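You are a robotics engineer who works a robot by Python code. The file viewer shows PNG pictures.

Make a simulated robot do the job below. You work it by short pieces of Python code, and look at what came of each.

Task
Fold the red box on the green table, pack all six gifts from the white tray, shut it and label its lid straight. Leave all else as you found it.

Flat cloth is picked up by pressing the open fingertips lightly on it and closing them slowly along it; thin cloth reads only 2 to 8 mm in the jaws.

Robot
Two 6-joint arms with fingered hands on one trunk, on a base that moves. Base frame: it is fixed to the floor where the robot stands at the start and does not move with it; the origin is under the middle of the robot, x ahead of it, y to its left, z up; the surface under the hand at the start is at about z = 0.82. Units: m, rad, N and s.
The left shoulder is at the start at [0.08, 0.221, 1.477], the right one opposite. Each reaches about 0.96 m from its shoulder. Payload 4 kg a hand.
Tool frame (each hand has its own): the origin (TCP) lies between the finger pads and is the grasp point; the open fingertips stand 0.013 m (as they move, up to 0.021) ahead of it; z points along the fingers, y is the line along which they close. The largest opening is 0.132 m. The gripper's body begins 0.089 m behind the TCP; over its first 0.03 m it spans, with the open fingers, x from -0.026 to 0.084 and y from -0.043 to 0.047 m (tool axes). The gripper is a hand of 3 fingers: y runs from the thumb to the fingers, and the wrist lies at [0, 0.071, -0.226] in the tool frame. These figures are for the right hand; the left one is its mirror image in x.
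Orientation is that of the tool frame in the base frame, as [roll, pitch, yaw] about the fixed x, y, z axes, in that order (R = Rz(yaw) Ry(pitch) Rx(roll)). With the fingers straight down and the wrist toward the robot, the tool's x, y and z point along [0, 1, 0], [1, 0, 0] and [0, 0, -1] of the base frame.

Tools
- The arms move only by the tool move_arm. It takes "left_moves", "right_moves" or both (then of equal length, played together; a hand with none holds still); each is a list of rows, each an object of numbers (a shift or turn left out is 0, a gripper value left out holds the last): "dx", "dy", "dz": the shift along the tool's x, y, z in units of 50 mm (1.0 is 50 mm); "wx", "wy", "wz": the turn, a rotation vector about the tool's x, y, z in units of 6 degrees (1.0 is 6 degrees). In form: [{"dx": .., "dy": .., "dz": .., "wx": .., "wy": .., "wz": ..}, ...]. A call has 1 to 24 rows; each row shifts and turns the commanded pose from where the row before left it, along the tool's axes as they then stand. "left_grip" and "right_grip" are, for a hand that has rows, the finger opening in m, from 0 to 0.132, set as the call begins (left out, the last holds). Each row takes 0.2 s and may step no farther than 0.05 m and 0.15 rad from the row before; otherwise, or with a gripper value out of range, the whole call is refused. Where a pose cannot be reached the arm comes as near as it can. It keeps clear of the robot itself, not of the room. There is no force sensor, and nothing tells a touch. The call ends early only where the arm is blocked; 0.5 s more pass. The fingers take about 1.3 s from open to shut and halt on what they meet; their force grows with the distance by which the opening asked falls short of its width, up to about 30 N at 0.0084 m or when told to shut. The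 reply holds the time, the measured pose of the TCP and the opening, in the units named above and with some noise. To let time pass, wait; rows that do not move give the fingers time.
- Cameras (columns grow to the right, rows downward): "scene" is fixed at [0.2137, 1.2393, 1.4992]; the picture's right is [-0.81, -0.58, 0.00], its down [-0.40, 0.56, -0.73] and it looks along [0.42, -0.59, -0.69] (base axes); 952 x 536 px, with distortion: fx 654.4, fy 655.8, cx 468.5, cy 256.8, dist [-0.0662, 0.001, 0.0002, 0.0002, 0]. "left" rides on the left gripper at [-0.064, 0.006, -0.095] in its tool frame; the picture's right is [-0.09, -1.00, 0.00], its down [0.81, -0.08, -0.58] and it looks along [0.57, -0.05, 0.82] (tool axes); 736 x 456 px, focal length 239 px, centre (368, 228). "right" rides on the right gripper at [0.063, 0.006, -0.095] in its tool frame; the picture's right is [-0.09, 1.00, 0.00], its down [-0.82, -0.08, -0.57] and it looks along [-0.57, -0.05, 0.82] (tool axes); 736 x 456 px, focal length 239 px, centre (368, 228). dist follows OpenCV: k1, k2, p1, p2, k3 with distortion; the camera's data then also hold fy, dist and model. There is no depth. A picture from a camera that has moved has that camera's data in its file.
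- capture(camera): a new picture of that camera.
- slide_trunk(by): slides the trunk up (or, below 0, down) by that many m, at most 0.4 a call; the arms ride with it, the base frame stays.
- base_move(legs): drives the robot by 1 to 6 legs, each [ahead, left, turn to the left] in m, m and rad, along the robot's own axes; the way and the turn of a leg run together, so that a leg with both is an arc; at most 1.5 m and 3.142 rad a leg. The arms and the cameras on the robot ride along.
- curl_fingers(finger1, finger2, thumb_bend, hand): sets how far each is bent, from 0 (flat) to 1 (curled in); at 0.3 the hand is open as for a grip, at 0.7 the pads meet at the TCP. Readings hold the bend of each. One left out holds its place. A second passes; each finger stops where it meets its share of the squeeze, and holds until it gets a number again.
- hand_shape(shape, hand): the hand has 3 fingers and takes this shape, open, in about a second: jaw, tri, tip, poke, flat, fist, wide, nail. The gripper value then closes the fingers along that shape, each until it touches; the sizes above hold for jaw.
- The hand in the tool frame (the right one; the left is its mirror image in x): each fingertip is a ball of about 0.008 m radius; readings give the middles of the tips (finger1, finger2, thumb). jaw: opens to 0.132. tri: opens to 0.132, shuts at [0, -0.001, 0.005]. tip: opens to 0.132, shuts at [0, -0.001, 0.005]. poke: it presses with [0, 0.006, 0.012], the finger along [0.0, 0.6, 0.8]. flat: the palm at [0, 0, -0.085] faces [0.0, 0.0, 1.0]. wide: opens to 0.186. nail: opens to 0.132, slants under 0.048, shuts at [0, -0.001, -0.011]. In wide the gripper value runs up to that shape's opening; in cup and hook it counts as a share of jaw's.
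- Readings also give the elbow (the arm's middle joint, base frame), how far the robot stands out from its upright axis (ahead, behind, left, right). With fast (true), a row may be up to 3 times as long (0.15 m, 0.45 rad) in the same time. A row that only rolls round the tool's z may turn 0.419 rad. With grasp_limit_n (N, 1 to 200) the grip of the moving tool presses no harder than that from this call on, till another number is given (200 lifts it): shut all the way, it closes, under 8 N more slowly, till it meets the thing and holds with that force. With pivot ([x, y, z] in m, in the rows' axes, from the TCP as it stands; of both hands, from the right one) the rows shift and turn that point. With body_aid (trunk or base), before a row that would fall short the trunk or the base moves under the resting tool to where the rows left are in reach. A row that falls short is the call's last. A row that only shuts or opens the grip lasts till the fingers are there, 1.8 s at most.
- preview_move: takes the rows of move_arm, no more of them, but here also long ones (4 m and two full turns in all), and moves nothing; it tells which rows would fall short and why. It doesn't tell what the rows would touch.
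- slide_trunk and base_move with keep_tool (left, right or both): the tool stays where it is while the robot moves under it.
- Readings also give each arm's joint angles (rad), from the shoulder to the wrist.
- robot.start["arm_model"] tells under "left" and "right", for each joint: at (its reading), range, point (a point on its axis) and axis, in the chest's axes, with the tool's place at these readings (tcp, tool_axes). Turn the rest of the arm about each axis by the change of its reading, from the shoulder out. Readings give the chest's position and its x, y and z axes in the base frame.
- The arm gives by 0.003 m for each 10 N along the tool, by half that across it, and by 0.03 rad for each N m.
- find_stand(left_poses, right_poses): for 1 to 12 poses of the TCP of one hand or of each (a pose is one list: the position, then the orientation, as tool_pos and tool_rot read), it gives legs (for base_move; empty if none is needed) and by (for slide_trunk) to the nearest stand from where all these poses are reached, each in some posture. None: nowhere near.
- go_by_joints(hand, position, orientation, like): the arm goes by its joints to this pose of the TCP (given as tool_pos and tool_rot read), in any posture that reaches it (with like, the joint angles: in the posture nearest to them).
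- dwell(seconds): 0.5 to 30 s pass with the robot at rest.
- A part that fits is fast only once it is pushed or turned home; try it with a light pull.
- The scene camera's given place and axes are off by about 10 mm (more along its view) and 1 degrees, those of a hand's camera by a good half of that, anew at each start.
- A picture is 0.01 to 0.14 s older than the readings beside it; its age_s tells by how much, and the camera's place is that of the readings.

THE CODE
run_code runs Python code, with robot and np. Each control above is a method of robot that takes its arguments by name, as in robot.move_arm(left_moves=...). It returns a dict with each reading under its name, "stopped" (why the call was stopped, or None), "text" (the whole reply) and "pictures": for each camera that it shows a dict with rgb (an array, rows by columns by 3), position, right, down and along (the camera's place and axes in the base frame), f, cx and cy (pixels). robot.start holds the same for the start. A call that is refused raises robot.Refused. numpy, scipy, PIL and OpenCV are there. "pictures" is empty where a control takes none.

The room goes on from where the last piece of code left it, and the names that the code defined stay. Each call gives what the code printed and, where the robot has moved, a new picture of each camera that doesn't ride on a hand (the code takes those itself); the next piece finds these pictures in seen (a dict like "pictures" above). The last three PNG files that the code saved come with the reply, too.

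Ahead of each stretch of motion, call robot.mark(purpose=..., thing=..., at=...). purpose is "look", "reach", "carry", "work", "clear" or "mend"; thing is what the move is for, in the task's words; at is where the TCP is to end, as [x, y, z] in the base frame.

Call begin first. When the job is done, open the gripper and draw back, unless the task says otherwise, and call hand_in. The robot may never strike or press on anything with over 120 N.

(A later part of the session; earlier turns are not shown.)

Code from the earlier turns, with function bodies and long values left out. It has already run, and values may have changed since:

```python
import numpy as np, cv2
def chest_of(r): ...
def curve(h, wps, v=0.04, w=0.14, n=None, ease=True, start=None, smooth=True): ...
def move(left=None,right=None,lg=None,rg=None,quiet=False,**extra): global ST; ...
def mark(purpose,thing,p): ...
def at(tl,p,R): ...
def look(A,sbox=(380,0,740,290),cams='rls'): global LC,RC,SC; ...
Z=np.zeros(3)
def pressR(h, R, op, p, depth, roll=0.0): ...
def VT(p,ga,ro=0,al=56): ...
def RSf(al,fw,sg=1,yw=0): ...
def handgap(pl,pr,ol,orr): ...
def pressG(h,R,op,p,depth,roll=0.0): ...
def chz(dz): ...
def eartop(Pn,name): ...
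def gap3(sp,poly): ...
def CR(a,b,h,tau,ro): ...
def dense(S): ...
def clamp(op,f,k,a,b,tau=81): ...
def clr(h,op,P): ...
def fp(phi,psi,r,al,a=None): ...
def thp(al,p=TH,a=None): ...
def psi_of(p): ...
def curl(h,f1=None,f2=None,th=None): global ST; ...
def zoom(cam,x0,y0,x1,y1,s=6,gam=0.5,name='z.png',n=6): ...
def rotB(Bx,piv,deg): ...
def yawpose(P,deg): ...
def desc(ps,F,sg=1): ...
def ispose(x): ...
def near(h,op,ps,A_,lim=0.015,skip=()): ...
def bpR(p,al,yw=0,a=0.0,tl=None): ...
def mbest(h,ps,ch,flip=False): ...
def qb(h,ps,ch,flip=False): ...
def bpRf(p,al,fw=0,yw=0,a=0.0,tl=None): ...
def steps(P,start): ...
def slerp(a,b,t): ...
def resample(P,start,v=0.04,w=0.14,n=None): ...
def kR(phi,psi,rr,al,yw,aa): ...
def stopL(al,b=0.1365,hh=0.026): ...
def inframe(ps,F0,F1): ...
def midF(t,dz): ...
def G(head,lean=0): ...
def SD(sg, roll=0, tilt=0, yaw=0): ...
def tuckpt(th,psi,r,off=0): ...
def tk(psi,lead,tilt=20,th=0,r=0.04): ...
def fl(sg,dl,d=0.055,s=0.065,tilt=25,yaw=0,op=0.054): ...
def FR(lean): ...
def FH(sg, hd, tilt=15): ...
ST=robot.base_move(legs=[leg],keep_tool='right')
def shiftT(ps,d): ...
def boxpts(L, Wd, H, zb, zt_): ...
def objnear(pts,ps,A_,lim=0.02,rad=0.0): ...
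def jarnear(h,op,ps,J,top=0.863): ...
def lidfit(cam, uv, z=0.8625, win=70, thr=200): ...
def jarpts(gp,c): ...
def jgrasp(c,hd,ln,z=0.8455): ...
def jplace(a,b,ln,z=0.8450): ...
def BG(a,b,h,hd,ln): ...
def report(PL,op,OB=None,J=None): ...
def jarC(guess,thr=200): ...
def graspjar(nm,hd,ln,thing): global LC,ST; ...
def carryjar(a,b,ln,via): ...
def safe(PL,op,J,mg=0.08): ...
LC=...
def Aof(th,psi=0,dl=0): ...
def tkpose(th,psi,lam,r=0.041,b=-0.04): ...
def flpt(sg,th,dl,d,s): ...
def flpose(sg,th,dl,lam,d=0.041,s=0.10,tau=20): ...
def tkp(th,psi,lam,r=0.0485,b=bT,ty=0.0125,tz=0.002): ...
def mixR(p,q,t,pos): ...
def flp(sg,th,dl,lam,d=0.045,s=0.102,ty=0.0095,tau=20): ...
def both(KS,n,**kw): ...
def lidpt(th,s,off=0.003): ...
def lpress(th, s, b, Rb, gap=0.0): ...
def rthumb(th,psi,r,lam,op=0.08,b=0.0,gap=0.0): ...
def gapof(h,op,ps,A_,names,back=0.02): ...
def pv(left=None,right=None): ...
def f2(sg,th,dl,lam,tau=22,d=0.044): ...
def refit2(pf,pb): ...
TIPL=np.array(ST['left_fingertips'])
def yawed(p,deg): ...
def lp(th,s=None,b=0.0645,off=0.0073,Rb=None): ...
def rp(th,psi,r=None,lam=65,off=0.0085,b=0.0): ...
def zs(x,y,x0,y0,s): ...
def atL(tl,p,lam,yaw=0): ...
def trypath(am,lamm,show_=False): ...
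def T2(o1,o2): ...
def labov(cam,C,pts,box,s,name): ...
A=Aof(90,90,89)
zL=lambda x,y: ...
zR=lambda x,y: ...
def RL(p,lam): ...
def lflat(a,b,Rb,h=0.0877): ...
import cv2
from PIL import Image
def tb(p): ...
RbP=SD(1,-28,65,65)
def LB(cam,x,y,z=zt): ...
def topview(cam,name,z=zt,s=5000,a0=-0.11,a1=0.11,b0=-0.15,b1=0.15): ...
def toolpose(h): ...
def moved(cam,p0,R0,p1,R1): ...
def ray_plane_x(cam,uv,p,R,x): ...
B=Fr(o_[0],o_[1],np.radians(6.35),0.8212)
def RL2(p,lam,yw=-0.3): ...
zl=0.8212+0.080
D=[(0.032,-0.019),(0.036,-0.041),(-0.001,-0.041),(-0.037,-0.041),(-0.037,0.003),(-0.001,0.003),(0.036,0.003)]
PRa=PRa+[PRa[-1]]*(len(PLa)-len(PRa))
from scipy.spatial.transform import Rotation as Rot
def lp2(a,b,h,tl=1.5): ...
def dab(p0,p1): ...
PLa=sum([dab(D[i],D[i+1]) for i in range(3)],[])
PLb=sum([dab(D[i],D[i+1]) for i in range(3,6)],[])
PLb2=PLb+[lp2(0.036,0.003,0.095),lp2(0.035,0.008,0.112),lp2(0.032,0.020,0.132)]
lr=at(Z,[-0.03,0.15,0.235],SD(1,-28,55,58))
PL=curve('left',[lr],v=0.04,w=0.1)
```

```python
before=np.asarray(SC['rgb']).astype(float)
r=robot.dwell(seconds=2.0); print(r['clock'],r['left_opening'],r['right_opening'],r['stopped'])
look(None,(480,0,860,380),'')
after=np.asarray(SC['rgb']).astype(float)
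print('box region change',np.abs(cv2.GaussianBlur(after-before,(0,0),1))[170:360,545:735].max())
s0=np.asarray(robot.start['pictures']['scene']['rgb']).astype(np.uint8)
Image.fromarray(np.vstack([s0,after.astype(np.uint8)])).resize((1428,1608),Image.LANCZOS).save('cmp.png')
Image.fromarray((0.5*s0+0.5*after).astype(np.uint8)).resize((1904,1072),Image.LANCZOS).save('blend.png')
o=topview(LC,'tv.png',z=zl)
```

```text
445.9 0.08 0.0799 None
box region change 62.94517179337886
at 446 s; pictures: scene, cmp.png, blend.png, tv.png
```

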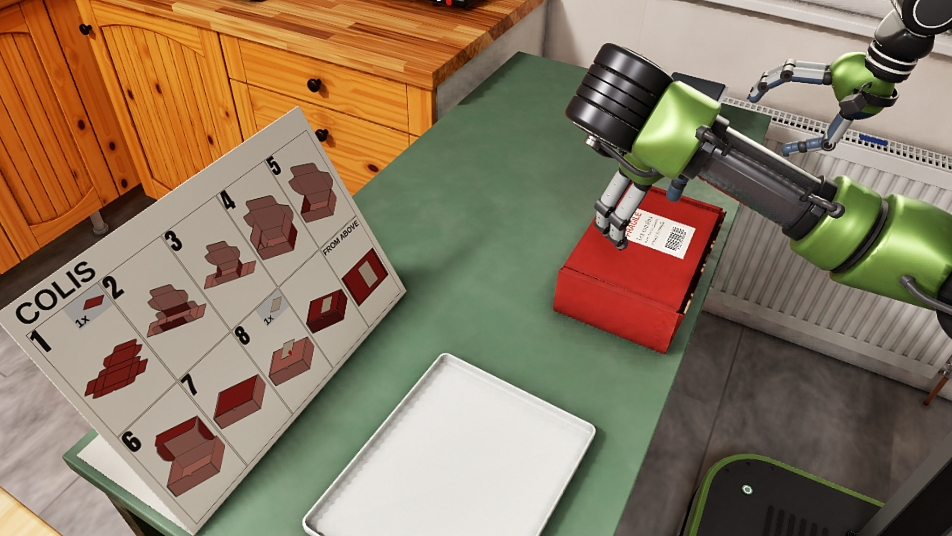

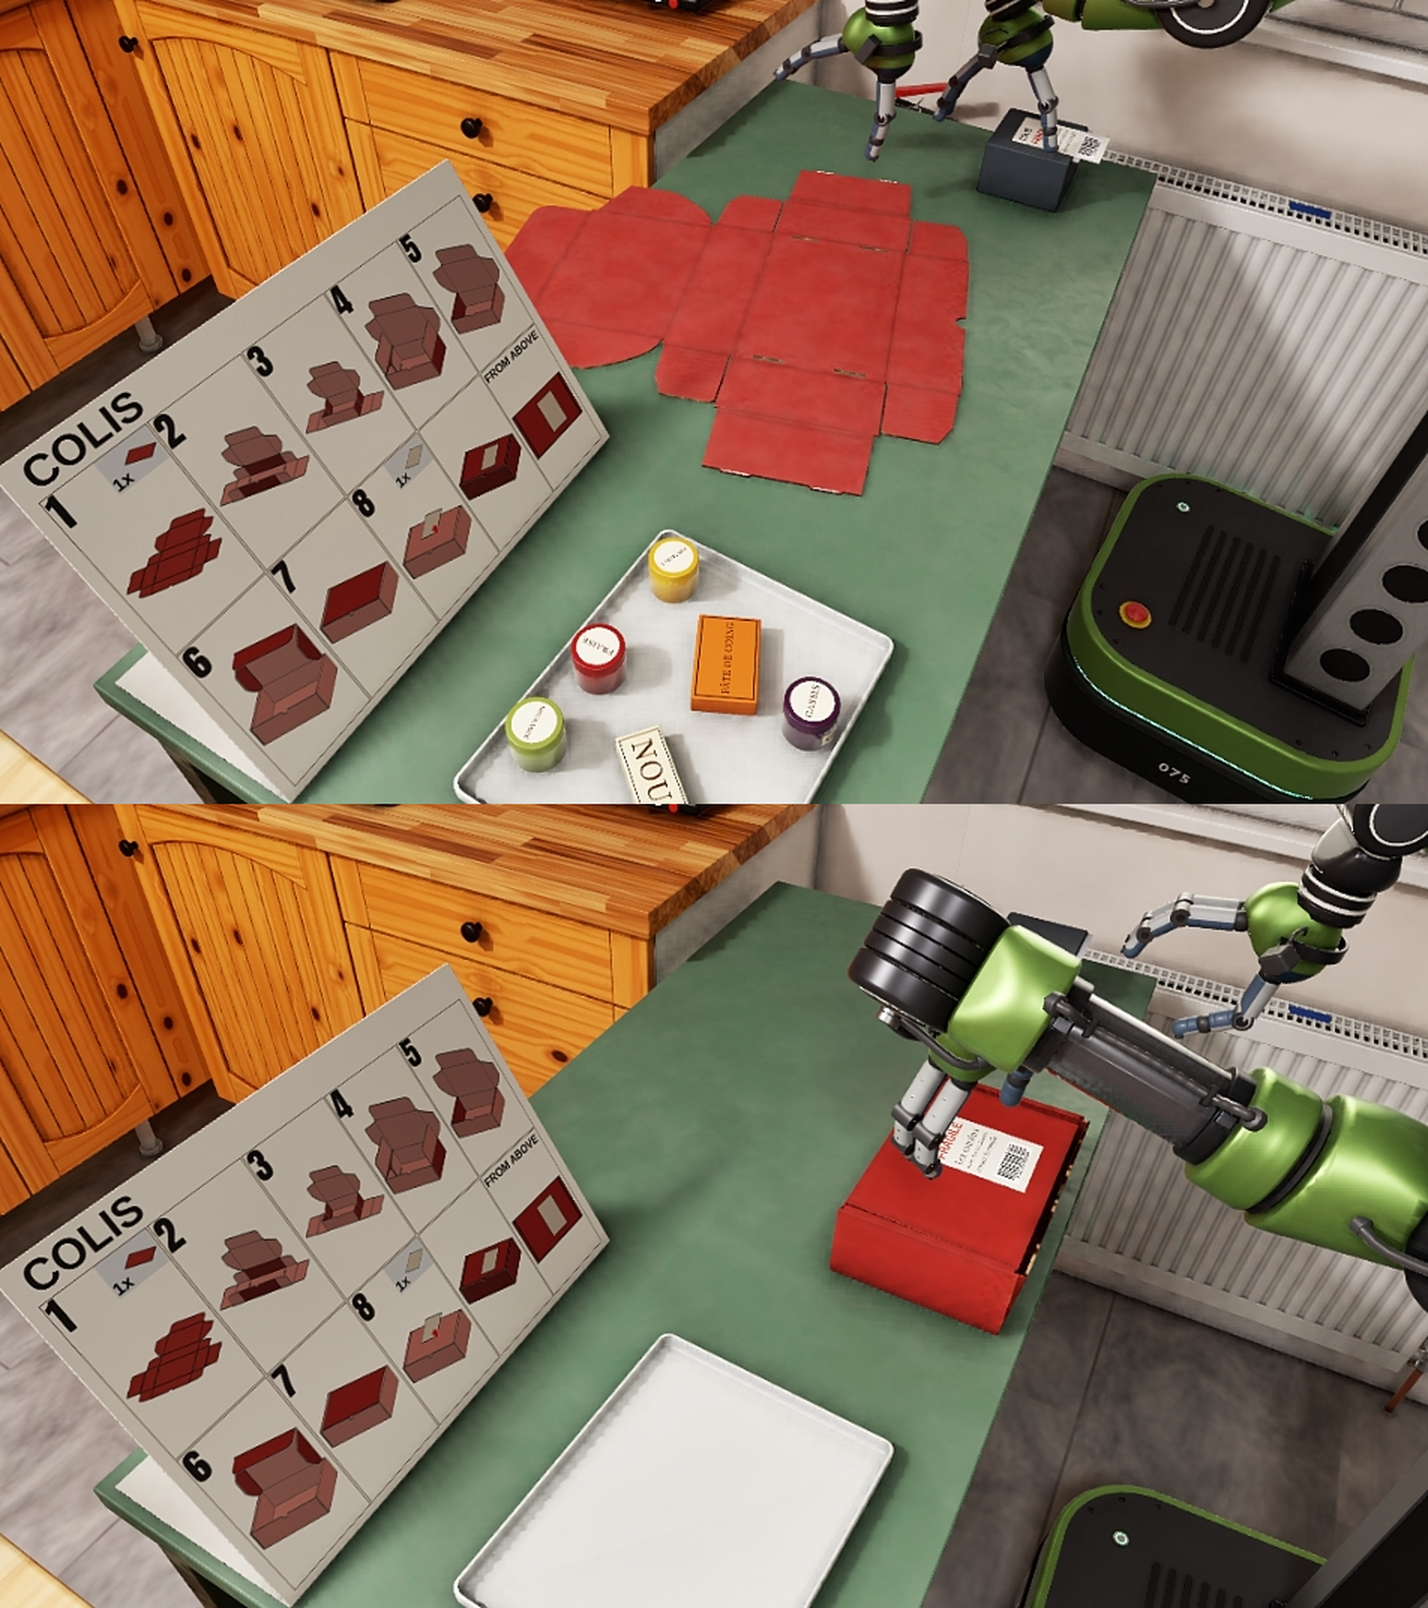

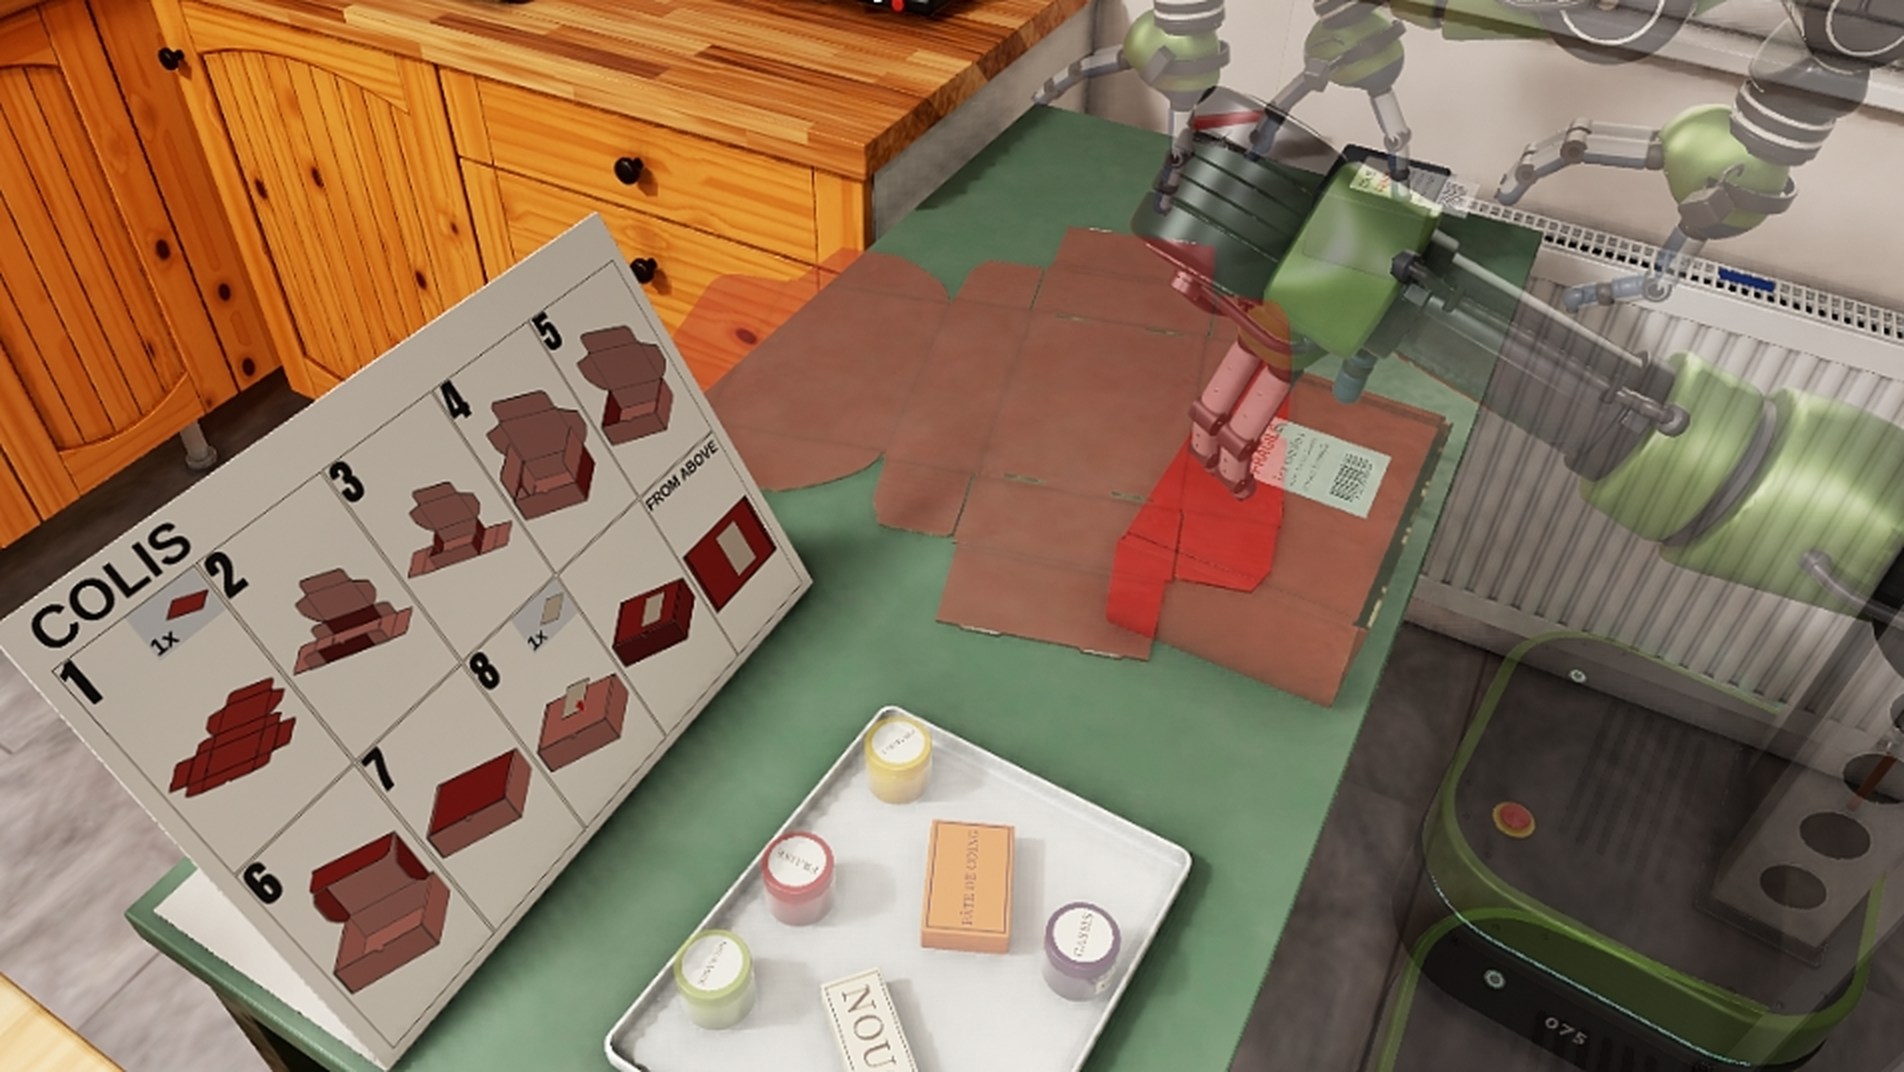

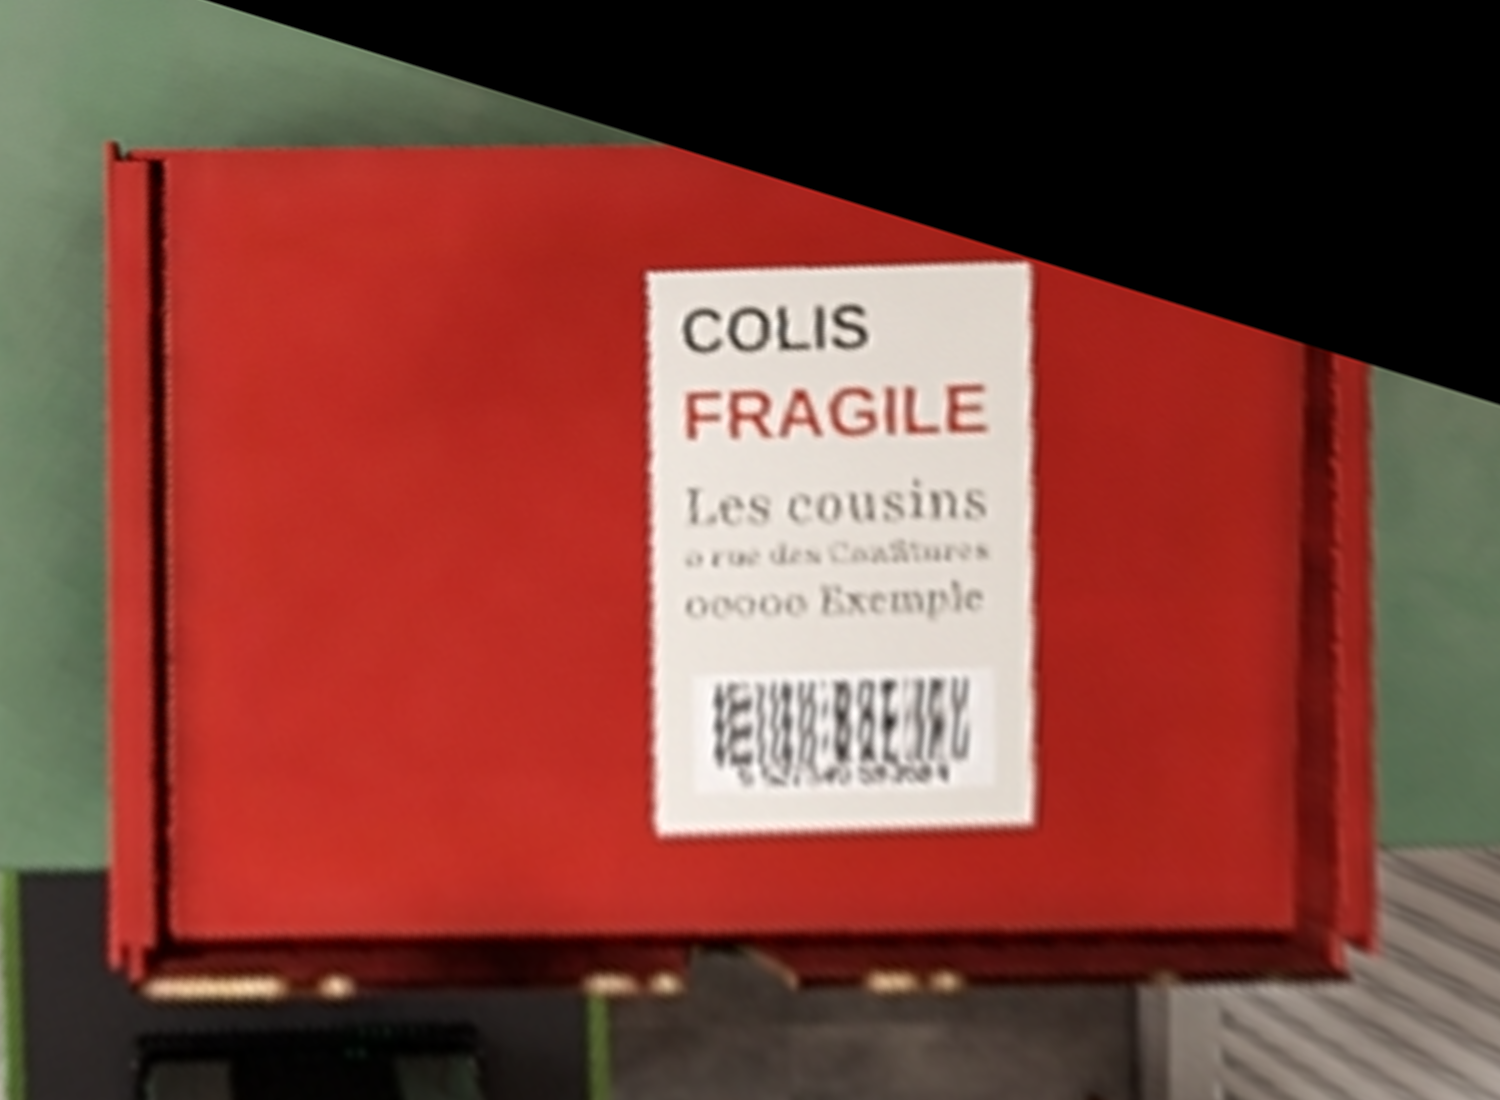

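Request:
hand_in()

```text
Handed in.
```

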